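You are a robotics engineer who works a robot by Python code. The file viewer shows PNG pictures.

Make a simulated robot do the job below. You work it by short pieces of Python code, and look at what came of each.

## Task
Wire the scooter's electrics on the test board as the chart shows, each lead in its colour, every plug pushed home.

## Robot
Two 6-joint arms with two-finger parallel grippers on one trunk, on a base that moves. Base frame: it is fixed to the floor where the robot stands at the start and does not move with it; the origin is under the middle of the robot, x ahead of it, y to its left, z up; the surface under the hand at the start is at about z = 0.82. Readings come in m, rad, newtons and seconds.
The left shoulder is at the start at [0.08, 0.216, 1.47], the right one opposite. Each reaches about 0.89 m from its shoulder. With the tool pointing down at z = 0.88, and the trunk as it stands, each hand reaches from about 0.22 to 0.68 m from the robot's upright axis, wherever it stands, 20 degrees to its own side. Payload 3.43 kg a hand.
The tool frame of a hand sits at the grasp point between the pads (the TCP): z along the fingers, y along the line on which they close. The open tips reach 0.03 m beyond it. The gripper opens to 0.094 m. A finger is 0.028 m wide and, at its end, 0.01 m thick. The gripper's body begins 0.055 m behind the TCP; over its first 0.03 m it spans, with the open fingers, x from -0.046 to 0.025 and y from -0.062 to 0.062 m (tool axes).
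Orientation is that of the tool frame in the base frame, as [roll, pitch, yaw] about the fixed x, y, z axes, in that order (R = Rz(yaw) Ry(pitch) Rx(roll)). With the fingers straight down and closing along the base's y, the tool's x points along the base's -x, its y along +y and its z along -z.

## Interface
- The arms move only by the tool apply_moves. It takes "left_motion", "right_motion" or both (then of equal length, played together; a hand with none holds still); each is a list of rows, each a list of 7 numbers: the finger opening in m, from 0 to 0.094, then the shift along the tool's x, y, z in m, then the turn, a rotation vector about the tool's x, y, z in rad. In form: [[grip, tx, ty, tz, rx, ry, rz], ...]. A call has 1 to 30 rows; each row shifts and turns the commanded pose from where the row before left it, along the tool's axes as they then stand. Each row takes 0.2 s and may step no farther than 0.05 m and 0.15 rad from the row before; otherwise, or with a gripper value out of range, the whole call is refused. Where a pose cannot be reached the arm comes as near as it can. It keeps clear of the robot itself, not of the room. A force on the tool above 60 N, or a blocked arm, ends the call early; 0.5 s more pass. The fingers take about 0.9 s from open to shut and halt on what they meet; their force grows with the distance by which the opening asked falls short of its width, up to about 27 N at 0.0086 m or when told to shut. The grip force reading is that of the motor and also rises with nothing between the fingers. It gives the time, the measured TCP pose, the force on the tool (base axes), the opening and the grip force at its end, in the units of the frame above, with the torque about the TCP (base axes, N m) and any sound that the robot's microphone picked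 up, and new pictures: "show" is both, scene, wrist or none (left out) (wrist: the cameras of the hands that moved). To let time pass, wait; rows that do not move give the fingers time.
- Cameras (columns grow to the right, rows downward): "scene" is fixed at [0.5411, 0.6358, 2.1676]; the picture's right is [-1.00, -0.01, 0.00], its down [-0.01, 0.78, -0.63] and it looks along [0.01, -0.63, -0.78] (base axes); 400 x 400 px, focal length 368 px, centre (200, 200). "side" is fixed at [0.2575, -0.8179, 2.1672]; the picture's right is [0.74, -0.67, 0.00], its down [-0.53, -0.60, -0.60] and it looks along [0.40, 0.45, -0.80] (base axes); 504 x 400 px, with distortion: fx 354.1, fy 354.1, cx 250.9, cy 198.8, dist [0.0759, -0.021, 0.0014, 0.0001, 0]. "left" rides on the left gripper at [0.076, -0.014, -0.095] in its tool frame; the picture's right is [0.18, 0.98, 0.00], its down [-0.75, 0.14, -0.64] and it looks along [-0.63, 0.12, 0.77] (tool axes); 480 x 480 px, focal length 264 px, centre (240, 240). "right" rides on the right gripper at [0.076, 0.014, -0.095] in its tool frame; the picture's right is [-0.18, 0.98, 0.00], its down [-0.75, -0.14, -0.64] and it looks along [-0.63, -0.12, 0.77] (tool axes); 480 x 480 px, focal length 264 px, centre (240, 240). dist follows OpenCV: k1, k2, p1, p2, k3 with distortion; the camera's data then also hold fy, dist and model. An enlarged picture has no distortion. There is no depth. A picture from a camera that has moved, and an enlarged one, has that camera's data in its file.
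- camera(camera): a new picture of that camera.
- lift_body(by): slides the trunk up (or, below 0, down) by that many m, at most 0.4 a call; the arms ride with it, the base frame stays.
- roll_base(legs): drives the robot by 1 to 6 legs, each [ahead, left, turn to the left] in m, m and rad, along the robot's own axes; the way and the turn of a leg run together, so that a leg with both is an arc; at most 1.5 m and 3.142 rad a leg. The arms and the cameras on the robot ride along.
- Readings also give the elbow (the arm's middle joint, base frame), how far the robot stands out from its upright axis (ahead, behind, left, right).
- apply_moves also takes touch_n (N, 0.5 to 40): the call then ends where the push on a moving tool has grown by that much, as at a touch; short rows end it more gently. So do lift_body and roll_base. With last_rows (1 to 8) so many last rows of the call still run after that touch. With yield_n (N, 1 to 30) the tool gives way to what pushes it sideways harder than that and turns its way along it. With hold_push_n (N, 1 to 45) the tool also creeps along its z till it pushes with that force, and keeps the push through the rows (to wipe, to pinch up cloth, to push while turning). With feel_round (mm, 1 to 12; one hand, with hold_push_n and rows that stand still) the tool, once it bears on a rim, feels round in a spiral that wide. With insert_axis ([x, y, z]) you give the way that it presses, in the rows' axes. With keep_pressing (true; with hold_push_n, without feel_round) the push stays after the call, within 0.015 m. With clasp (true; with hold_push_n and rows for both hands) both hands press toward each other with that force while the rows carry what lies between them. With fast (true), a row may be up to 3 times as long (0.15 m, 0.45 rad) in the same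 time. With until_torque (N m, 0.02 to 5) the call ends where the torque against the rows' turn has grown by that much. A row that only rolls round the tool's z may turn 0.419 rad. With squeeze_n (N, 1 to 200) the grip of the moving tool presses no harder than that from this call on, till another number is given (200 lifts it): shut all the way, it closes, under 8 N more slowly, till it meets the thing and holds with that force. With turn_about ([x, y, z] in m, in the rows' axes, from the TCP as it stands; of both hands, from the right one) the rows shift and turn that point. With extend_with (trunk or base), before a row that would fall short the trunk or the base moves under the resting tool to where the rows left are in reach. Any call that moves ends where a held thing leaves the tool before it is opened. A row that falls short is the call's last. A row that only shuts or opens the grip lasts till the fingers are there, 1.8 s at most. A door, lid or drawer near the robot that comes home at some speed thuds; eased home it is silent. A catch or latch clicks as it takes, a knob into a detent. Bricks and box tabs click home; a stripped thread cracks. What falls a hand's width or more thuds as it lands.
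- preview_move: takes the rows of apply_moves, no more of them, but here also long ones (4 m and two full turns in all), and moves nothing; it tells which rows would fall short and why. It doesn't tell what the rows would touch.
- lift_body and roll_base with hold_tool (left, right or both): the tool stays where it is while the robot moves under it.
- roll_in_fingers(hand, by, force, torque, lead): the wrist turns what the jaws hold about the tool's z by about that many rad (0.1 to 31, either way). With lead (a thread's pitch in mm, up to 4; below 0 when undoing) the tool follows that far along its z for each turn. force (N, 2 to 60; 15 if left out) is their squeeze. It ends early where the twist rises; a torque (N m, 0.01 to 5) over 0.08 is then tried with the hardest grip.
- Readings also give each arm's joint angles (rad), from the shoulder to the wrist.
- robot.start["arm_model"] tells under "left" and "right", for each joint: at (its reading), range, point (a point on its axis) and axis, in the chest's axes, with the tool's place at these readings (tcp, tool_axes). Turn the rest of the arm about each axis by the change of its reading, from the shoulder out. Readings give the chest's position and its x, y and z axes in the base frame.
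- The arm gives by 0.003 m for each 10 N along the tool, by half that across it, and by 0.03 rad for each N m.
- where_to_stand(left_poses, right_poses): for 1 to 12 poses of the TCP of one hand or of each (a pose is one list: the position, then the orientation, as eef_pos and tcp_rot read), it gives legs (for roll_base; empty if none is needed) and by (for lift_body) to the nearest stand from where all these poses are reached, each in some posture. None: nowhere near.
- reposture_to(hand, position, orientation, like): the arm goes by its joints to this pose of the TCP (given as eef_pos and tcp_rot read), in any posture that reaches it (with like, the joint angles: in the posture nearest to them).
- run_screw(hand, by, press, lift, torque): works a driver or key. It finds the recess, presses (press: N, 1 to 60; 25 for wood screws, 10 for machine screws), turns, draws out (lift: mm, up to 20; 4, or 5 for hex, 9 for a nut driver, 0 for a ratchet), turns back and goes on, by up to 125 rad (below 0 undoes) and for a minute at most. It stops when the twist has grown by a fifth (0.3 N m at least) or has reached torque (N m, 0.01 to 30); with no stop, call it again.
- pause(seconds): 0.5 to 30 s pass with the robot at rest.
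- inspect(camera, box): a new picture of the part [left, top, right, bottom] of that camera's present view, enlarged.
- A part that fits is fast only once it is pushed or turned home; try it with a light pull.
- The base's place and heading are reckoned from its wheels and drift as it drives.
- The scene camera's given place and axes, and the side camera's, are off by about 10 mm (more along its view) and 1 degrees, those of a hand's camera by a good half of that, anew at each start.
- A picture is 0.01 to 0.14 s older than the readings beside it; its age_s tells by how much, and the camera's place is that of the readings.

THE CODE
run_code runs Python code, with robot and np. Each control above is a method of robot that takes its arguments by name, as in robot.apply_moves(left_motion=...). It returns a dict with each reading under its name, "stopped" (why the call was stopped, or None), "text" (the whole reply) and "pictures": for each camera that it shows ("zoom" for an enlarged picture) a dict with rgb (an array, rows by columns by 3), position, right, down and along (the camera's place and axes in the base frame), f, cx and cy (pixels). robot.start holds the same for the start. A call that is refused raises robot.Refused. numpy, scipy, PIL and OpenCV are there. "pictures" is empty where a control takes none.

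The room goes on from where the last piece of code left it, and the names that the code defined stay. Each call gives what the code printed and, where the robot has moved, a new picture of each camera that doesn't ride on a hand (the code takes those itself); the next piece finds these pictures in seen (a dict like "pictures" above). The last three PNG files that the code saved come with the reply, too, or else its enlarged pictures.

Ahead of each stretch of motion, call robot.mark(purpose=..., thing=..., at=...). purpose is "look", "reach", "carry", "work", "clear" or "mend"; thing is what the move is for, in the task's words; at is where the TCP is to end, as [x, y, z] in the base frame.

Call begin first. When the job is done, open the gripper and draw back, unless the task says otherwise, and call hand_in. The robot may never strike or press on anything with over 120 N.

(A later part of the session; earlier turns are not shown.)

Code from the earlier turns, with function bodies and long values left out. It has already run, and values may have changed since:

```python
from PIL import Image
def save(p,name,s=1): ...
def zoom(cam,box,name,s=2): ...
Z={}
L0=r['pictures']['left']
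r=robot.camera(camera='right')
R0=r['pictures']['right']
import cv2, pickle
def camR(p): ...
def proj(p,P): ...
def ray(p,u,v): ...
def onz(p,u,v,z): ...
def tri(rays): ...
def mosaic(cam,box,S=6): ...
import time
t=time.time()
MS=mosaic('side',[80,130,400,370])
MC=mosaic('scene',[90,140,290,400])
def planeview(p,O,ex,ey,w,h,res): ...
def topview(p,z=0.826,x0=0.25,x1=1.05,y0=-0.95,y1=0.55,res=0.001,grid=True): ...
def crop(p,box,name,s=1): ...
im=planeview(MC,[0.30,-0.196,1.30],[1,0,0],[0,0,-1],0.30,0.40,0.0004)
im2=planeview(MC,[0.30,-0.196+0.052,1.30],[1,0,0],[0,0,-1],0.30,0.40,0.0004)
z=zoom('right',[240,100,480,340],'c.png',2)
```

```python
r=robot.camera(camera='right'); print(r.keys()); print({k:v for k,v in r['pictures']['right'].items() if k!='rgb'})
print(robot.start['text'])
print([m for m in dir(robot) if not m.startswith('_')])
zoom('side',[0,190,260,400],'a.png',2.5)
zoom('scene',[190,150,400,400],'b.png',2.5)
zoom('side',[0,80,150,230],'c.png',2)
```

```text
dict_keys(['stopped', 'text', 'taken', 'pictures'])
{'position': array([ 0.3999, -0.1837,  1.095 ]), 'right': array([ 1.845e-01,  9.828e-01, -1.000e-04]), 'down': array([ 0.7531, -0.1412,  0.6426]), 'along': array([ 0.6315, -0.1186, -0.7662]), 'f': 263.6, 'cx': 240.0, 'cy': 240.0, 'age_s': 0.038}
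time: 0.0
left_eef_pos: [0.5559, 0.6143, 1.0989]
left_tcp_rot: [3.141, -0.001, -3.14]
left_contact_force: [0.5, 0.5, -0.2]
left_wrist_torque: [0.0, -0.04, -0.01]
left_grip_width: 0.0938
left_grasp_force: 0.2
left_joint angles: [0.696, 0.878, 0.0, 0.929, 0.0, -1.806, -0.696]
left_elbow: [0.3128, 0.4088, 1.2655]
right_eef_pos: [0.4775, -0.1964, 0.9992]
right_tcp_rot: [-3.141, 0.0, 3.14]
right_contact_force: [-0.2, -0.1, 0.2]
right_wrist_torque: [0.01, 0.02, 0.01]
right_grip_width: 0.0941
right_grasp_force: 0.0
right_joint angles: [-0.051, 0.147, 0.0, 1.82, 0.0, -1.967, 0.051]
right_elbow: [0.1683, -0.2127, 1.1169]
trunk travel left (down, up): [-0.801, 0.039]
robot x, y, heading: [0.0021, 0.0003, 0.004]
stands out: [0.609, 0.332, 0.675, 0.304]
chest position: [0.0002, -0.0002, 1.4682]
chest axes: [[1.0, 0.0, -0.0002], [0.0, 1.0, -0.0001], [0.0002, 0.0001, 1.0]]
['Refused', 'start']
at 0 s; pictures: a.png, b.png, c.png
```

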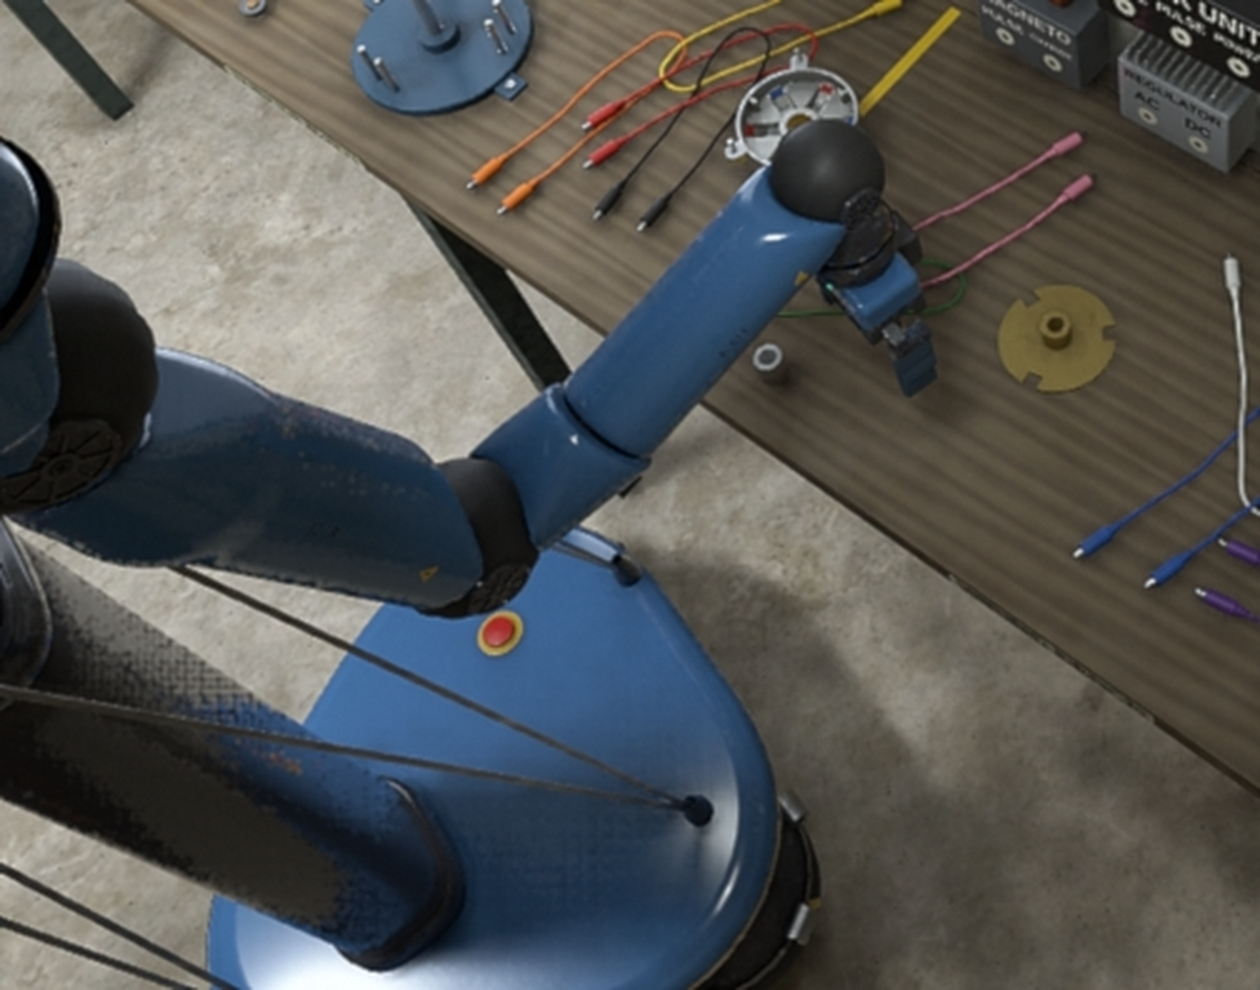

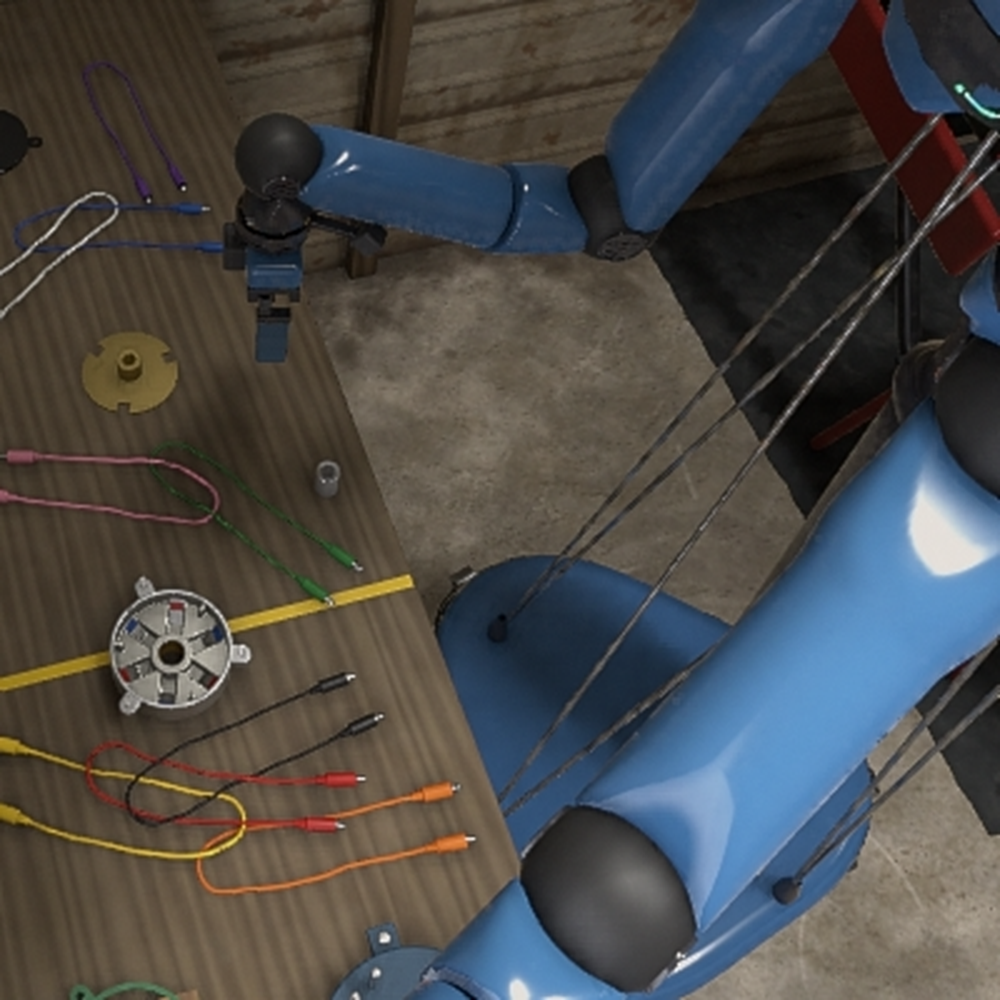

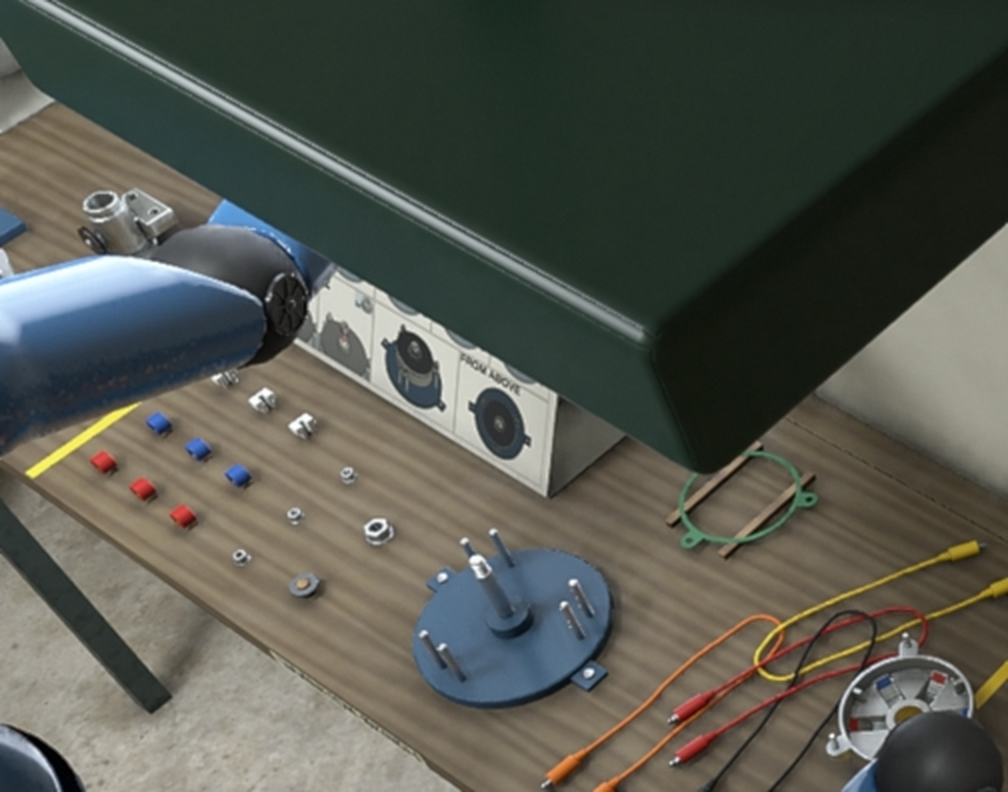

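```python
def hmosaic(cam,box,S=3):
    W=480;f0=263.6;tw=W/S
    ow,oh=int((box[2]-box[0])*S),int((box[3]-box[1])*S)
    out=np.zeros((oh,ow,3),np.float32);wt=np.zeros((oh,ow),np.float32)
    M=dict(f=f0*S,cx=(240-box[0])*S,cy=(240-box[1])*S)
    nx=int(np.ceil((box[2]-box[0]-tw)/(tw*0.9)))+1; ny=int(np.ceil((box[3]-box[1]-tw)/(tw*0.9)))+1
    for x in np.linspace(box[0],max(box[0],box[2]-tw),max(nx,1)):
        for y in np.linspace(box[1],max(box[1],box[3]-tw),max(ny,1)):
            z=robot.inspect(camera=cam,box=[int(x),int(y),min(W,int(x)+int(tw)),min(W,int(y)+int(tw))])['pictures']['zoom']
            s=M['f']/z['f']
            A=np.array([[s,0,M['cx']-s*z['cx']+0.5*s-0.5],[0,s,M['cy']-s*z['cy']+0.5*s-0.5]])
            h,w=z['rgb'].shape[:2]
            ww=np.minimum.outer(np.minimum(np.arange(h),np.arange(h)[::-1]),np.minimum(np.arange(w),np.arange(w)[::-1])).astype(np.float32)
            ww=np.minimum(ww+0.01,15)
            W_=cv2.warpAffine(ww,A,(ow,oh))
            out+=cv2.warpAffine(z['rgb'].astype(np.float32),A,(ow,oh),flags=cv2.INTER_CUBIC,borderMode=cv2.BORDER_REPLICATE)*W_[...,None]; wt+=W_
    for k in('position','right','down','along'): M[k]=np.array(z[k],float)
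    M['rgb']=np.clip(out/np.maximum(wt,1e-6)[...,None],0,255).astype(np.uint8)
    M['cam']=cam
    return M
MR=hmosaic('right',[0,0,480,360],4); ML=hmosaic('left',[0,0,480,360],4)
def patch(p,c,z=0.826,h=0.04,res=0.0002):
    return planeview(p,[c[0]+h,c[1]+h,z],[0,-1,0],[-1,0,0],2*h,2*h,res)
ims=[patch(MR,(0.535,-0.385)),patch(MR,(0.564,-0.44)),patch(MC,(0.44,0.252)),patch(MC,(0.757,-0.061))]
ims2=[patch(MS,(0.535,-0.39)),patch(MC,(0.564,-0.432)),patch(MS,(0.45,0.245)),patch(MS,(0.76,-0.078))]
Image.fromarray(np.vstack([np.hstack(ims),np.hstack(ims2)])).save('a.png')
Image.fromarray(topview(MR)).save('b.png')
```

```text
at 0 s; pictures: a.png, b.png
```

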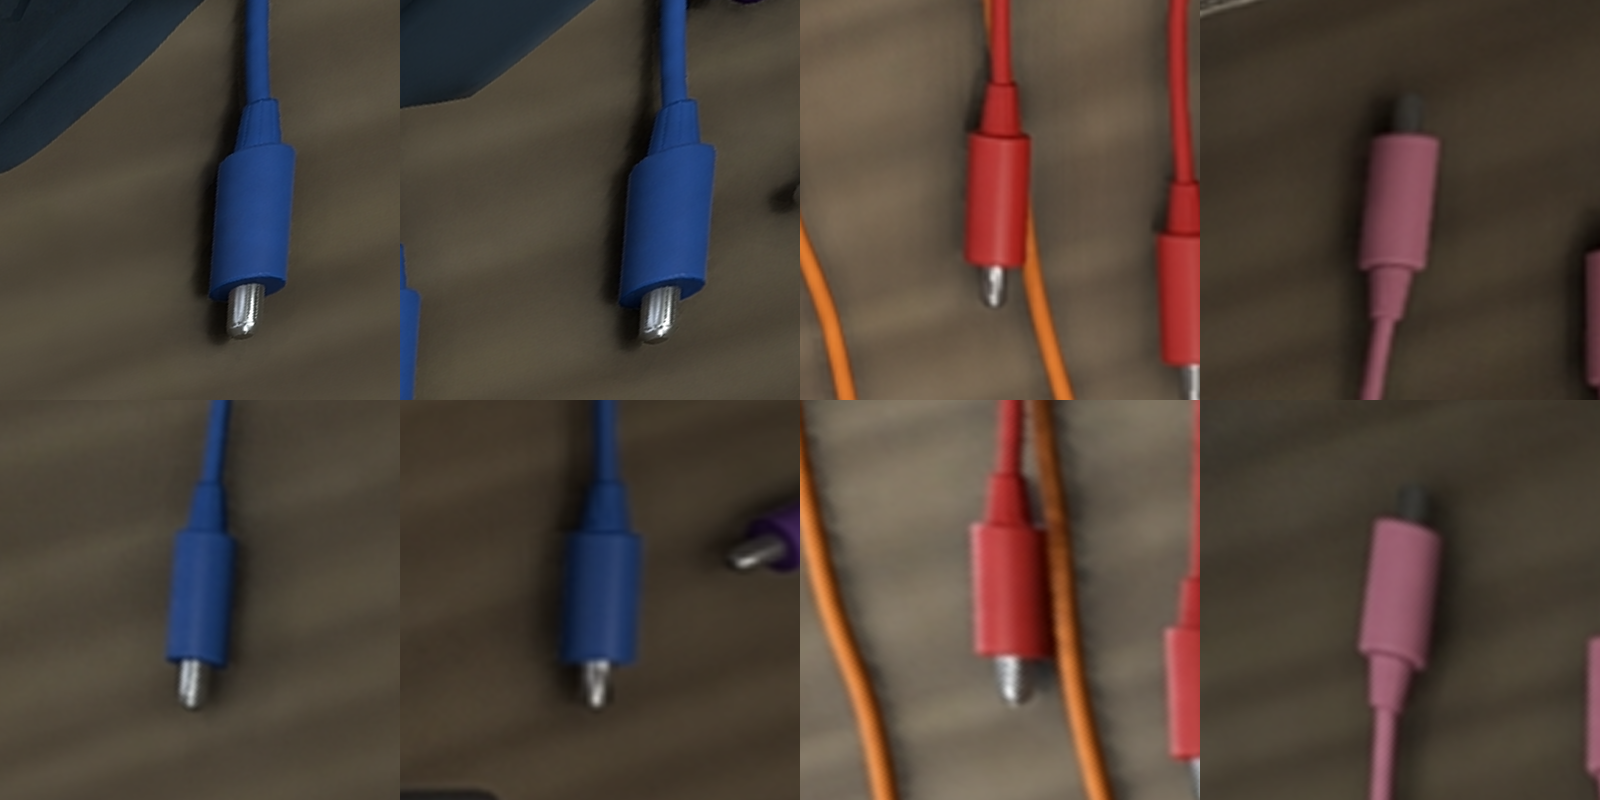

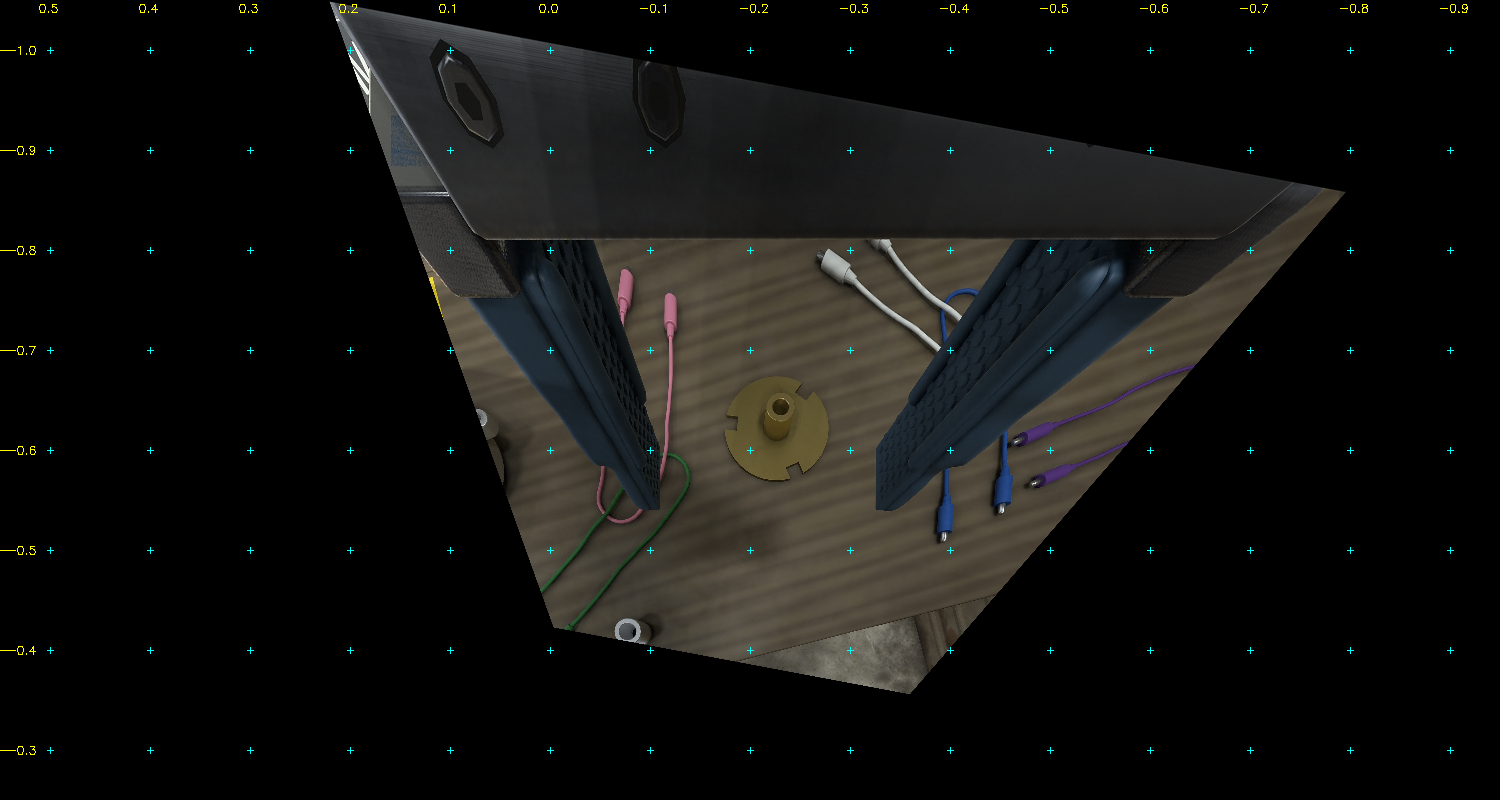

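```python
from scipy.optimize import minimize, least_squares
from scipy.spatial import cKDTree
PR=0.0055; PL=0.026
def circ(c,a,s,r,n=24):
    a=a/np.linalg.norm(a); e1=np.cross(a,[0.13,0.21,1.0]); e1/=np.linalg.norm(e1); e2=np.cross(a,e1)
    t=np.arange(n)*2*np.pi/n
    return c+a*s+r*(np.cos(t)[:,None]*e1+np.sin(t)[:,None]*e2)
def plugpolys(p,c,a,pin=False,R=None):
    R=R or PR
    parts=[np.vstack([circ(c,a,-PL/2,R),circ(c,a,PL/2,R)]),np.vstack([circ(c,a,-PL/2,0.0038),circ(c,a,-PL/2-0.010,0.0028)])]
    if pin: parts.append(np.vstack([circ(c,a,PL/2,0.0025),circ(c,a,PL/2+0.0065,0.0025),circ(c,a,PL/2+0.0083,0.0018),circ(c,a,PL/2+0.009,0.0003)]))
    out=[]
    for P in parts:
        q=proj(p,P); idx=cv2.convexHull(q.astype(np.float32),returnPoints=False)[:,0]; out.append(q[idx])
    return out
def sdpoly(poly,X):
    e=np.roll(poly,-1,0)-poly; L=np.linalg.norm(e,axis=1); ok=L>1e-6
    n=np.stack([e[ok,1],-e[ok,0]],1)/L[ok,None]; P=poly[ok]
    if ((poly.mean(0)-P[0])@n[0])>0: n=-n
    return (X@n.T-(P*n).sum(1)).max(1)
def axis(yaw,pit=0): return np.array([np.cos(yaw)*np.cos(pit),np.sin(yaw)*np.cos(pit),np.sin(pit)])
def fitsil(p,fn,x0,scale,iters=3,R=None,valid=None):
    # fn(x)->(c,a); region based silhouette fit
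    x=np.array(x0,float); scale=np.array(scale,float)
    lab=cv2.cvtColor(cv2.GaussianBlur(p['rgb'],(0,0),0.7),cv2.COLOR_RGB2LAB).astype(np.float32)*[0.35,1,1]
    for it in range(iters):
        c,a=fn(x); pl=plugpolys(p,c,a,R=R); allp=np.vstack(pl)
        rpx=PR*p['f']/((c-p['position'])@p['along'])
        st=max(1,int(rpx/10))
        lo=np.maximum((allp.min(0)-2*rpx).astype(int),0); hi=np.minimum((allp.max(0)+2*rpx).astype(int),[p['rgb'].shape[1],p['rgb'].shape[0]])
        U,V=np.meshgrid(np.arange(lo[0],hi[0],st),np.arange(lo[1],hi[1],st)); U=U.ravel();V=V.ravel()
        X=np.stack([U+.5,V+.5],1); col=lab[V,U]
        sd=np.minimum(*[sdpoly(q,X) for q in pl])
        keep=sd<1.6*rpx
        if valid is not None: keep&=valid(X)
        X,col,sd=X[keep],col[keep],sd[keep]
        m=[0.45,0.2,0.1,0.1,0.1][it]
        fg=col[sd<-m*rpx]; bg=col[sd>1.2*m*rpx]
        k=min(12,len(fg)//3)
        df=cKDTree(fg).query(col,k=k)[0][:,-1]; db=cKDTree(bg).query(col,k=min(len(bg)//3,max(k,int(k*len(bg)/len(fg)*1.5))))[0][:,-1]
        w=(db-df)/(db+df+1.0)
        def cost(d):
            c,a=fn(x+d*scale); s=np.minimum(*[sdpoly(q,X) for q in plugpolys(p,c,a,R=R)])
            return -(w*(0.5-0.5*np.tanh(s/(0.08*rpx+0.3)))).sum()
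        n=len(x); r=minimize(cost,np.zeros(n),method='Nelder-Mead',options=dict(initial_simplex=np.vstack([np.zeros(n),np.eye(n)]),xatol=0.02,fatol=0.05))
        x=x+r.x*scale
    return x
def fitplug(p,xy,yaw,z=0.8255,**k):
    x=fitsil(p,lambda x:(np.array([x[0],x[1],z]),axis(x[2])),[xy[0],xy[1],yaw],[0.002,0.002,0.1],**k)
    return np.array([x[0],x[1],z]),x[2]
def overlay(p,c,a,size=260,span=0.032,extra=None):
    q=proj(p,c); h=span*p['f']/((c-p['position'])@p['along']); s=size/(2*h)
    A=np.array([[s,0,size/2-s*q[0]+0.5*s-0.5],[0,s,size/2-s*q[1]+0.5*s-0.5]])
    im=cv2.warpAffine(p['rgb'],A,(size,size),flags=cv2.INTER_CUBIC)
    im=(255*(im/255.)**0.75).astype(np.uint8)
    for pl in plugpolys(p,c,a,pin=True):
        cv2.polylines(im,[np.round(((pl-q)*s+size/2-0.5)*16).astype(np.int32)],True,(0,255,255),1,cv2.LINE_AA,4)
    return im
def sheet(ims,n=6,name='a.png'):
    ims=list(ims)
    while len(ims)%n: ims.append(np.zeros_like(ims[0]))
    Image.fromarray(np.vstack([np.hstack(ims[i:i+n]) for i in range(0,len(ims),n)])).save(name)
D=np.radians
G0=dict(yellow1=(0.72,0.245,-17),yellow2=(0.727,0.187,-12),pink1=(0.757,-0.061,-6),pink2=(0.734,-0.105,0),white1=(0.783,-0.265,54),white2=(0.818,-0.30,42),
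 blue1=(0.538,-0.377,178),blue2=(0.565,-0.432,177),purple1=(0.621,-0.463,112),purple2=(0.581,-0.48,115),green1=(0.437,0.035,142),green2=(0.41,0.002,143),
 black1=(0.398,0.165,205),black2=(0.424,0.127,202),red1=(0.44,0.252,178),red2=(0.42,0.214,182),orange1=(0.329,0.268,193),orange2=(0.336,0.223,190))
FC={};ims=[]
for k,(x,y,a) in G0.items():
    FC[k]=fitplug(MC,(x,y),D(a)); ims.append(overlay(MC,FC[k][0],axis(FC[k][1])))
sheet(ims,6,'a.png')
GS=dict(yellow1=(0.729,0.229),yellow2=(0.735,0.171),pink1=(0.762,-0.078),pink2=(0.739,-0.122),white1=(0.785,-0.282),white2=(0.82,-0.32),blue1=(0.537,-0.391),blue2=(0.563,-0.446),purple1=(0.618,-0.478),purple2=(0.578,-0.494),
 black1=(0.411,0.156),black2=(0.434,0.118),red1=(0.452,0.244),red2=(0.431,0.204),orange1=(0.341,0.258),orange2=(0.348,0.214))
FS={};ims=[]
for k,xy in GS.items():
    FS[k]=fitplug(MS,xy,FC[k][1]); ims.append(overlay(MS,FS[k][0],axis(FS[k][1])))
GR=dict(pink1=(0.76,-0.075),pink2=(0.738,-0.12),white1=(0.785,-0.283),blue1=(0.532,-0.395),blue2=(0.558,-0.453),purple1=(0.617,-0.486),purple2=(0.575,-0.502))
FR={}
for k,xy in GR.items():
    FR[k]=fitplug(MR,xy,FC[k][1]); ims.append(overlay(MR,FR[k][0],axis(FR[k][1])))
sheet(ims,6,'b.png')
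for k in FC: print(k,[(np.round(F[k][0][:2],4),round(np.degrees(F[k][1]),1)) for F in(FC,FS,FR) if k in F])
```

```text
yellow1 [(array([0.7172, 0.2452]), np.float64(-18.2)), (array([0.7276, 0.2306]), np.float64(-17.8))]
yellow2 [(array([0.7233, 0.1863]), np.float64(-12.9)), (array([0.7326, 0.1715]), np.float64(-12.8))]
pink1 [(array([ 0.7561, -0.0615]), np.float64(-7.1)), (array([ 0.7611, -0.0773]), np.float64(-7.0)), (array([ 0.7599, -0.0754]), np.float64(-8.1))]
pink2 [(array([ 0.7335, -0.1059]), np.float64(-0.1)), (array([ 0.7378, -0.1215]), np.float64(-0.5)), (array([ 0.7365, -0.1206]), np.float64(-1.0))]
white1 [(array([ 0.7805, -0.2678]), np.float64(53.9)), (array([ 0.7828, -0.2833]), np.float64(53.6)), (array([ 0.7856, -0.2861]), np.float64(53.2))]
white2 [(array([ 0.8165, -0.3033]), np.float64(41.3)), (array([ 0.818 , -0.3203]), np.float64(41.0))]
blue1 [(array([ 0.5393, -0.377 ]), np.float64(177.5)), (array([ 0.5363, -0.3901]), np.float64(175.3)), (array([ 0.5315, -0.3959]), np.float64(176.0))]
blue2 [(array([ 0.5649, -0.4327]), np.float64(176.6)), (array([ 0.5635, -0.4463]), np.float64(175.6)), (array([ 0.5593, -0.4538]), np.float64(175.7))]
purple1 [(array([ 0.6213, -0.4634]), np.float64(114.3)), (array([ 0.6181, -0.4764]), np.float64(112.8)), (array([ 0.6158, -0.484 ]), np.float64(112.4))]
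purple2 [(array([ 0.5808, -0.4811]), np.float64(114.1)), (array([ 0.5774, -0.4936]), np.float64(112.9)), (array([ 0.5741, -0.5016]), np.float64(112.7))]
green1 [(array([0.4374, 0.0355]), np.float64(142.6))]
green2 [(array([0.4092, 0.0006]), np.float64(142.0))]
black1 [(array([0.3989, 0.1653]), np.float64(204.7)), (array([0.4091, 0.1541]), np.float64(205.5))]
black2 [(array([0.4236, 0.1271]), np.float64(200.5)), (array([0.4329, 0.1156]), np.float64(200.9))]
red1 [(array([0.4403, 0.2522]), np.float64(178.0)), (array([0.4523, 0.2429]), np.float64(182.5))]
red2 [(array([0.4207, 0.2138]), np.float64(182.4)), (array([0.4317, 0.2044]), np.float64(182.4))]
orange1 [(array([0.3282, 0.2668]), np.float64(192.0)), (array([0.3404, 0.259 ]), np.float64(190.3))]
orange2 [(array([0.3367, 0.2235]), np.float64(192.2)), (array([0.3483, 0.2157]), np.float64(190.4))]
at 0 s; pictures: a.png, b.png
```

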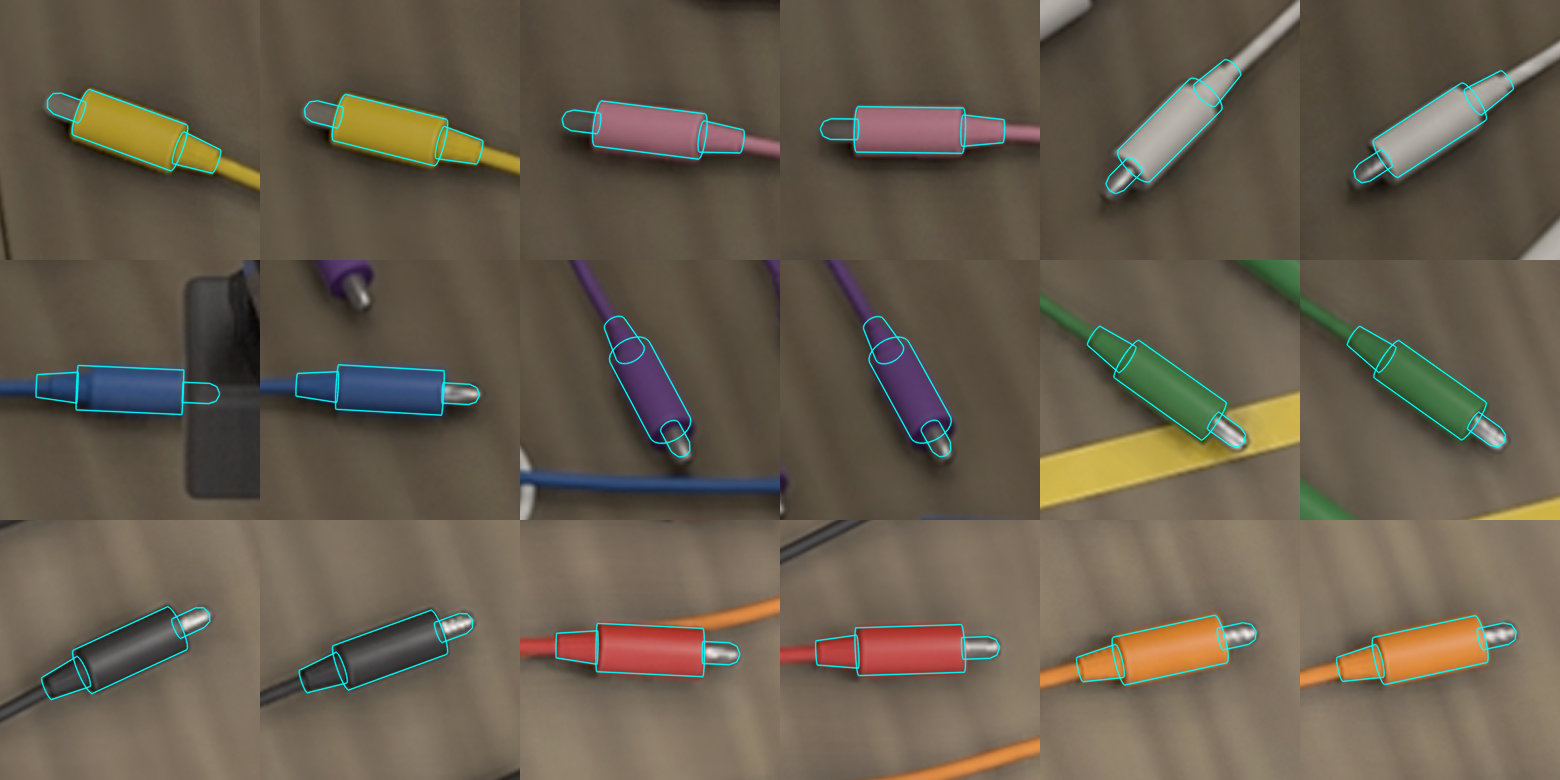

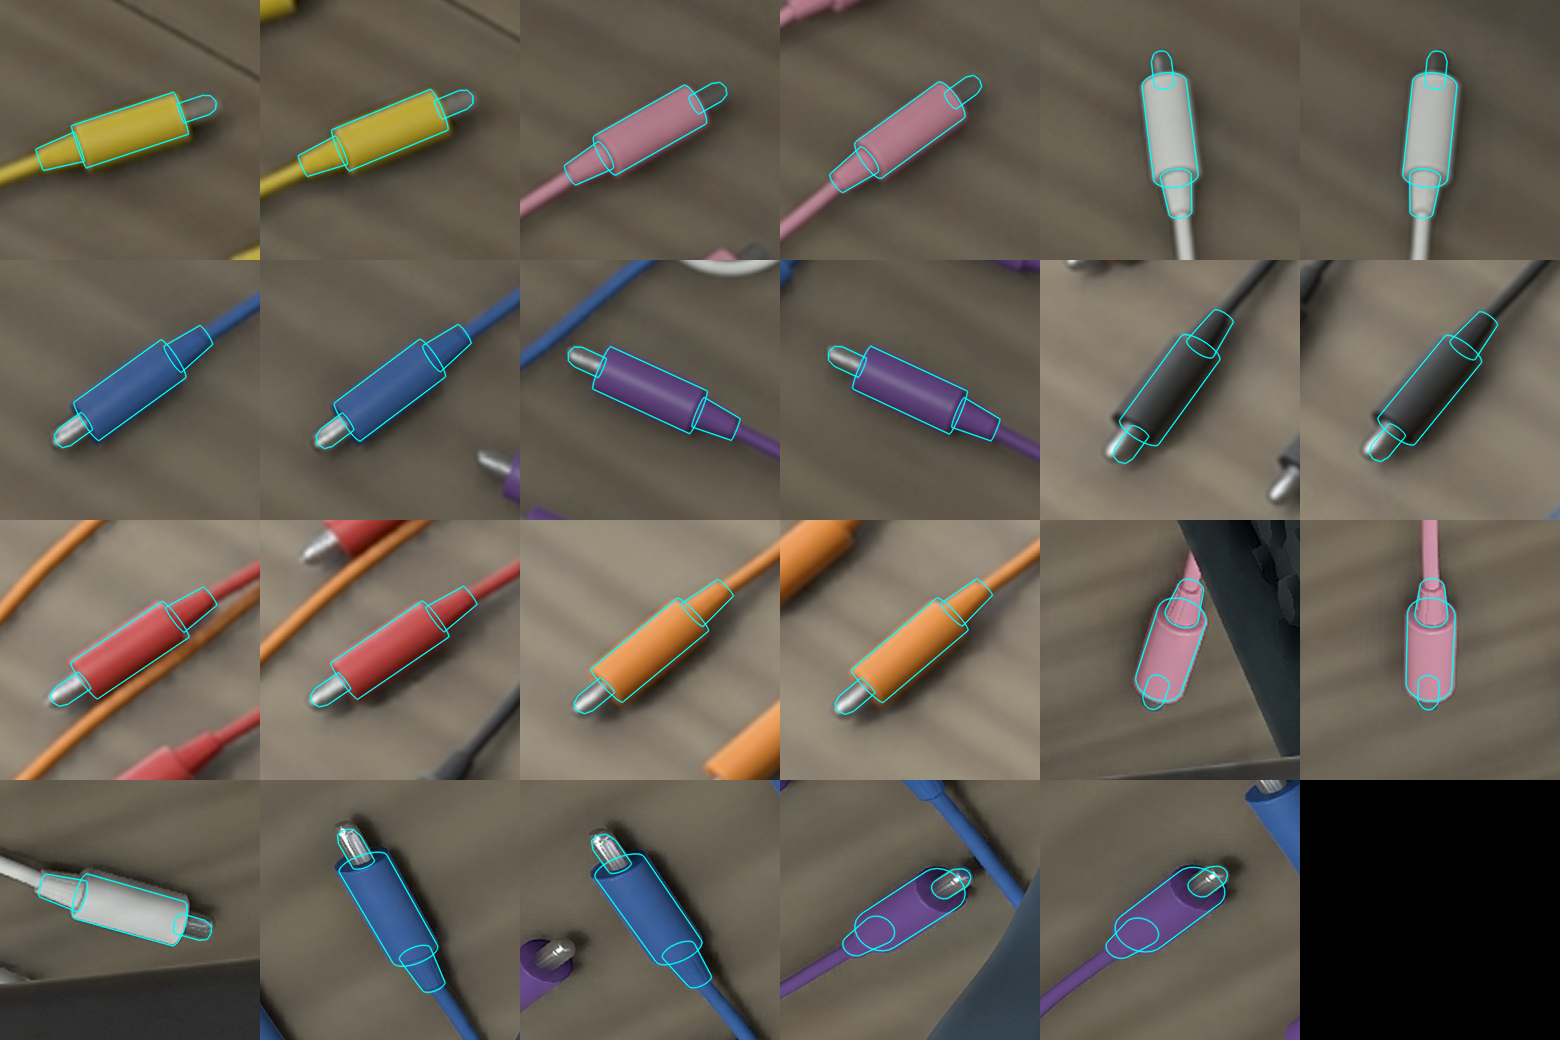

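```python
def gridcrop(p,box,name,s=2,step=50,gam=0.7):
    x0,y0,x1,y1=box
    im=cv2.resize(p['rgb'][y0:y1,x0:x1],None,fx=s,fy=s,interpolation=cv2.INTER_CUBIC)
    im=(255*(im/255.)**gam).astype(np.uint8)
    for x in range(int(np.ceil(x0/step))*step,x1,step):
        cv2.line(im,(int((x-x0)*s),0),(int((x-x0)*s),8),(255,255,0),1); cv2.putText(im,str(x),(int((x-x0)*s)-12,20),0,0.4,(255,255,0))
    for y in range(int(np.ceil(y0/step))*step,y1,step):
        cv2.line(im,(0,int((y-y0)*s)),(8,int((y-y0)*s)),(255,255,0),1); cv2.putText(im,str(y),(10,int((y-y0)*s)+4),0,0.4,(255,255,0))
    if name: Image.fromarray(im).save(name)
    return im
print(MS['rgb'].shape,MC['rgb'].shape)
gridcrop(MS,(680,100,1920,1000),'a.png',1.25,100)
gridcrop(MC,(0,0,400,1100),'b.png',1.25,100)
a=gridcrop(MR,(400,700,800,1100),None,2,50,0.5);b=gridcrop(MR,(1150,600,1550,1000),None,2,50,0.5)
c=gridcrop(ML,(400,550,800,950),None,2,50,0.5);d=gridcrop(ML,(1100,650,1500,1050),None,2,50,0.5)
sheet([a,b,c,d],2,'c.png')
```

```text
(1440, 1920, 3) (1560, 1200, 3)
at 0 s; pictures: a.png, b.png, c.png
```

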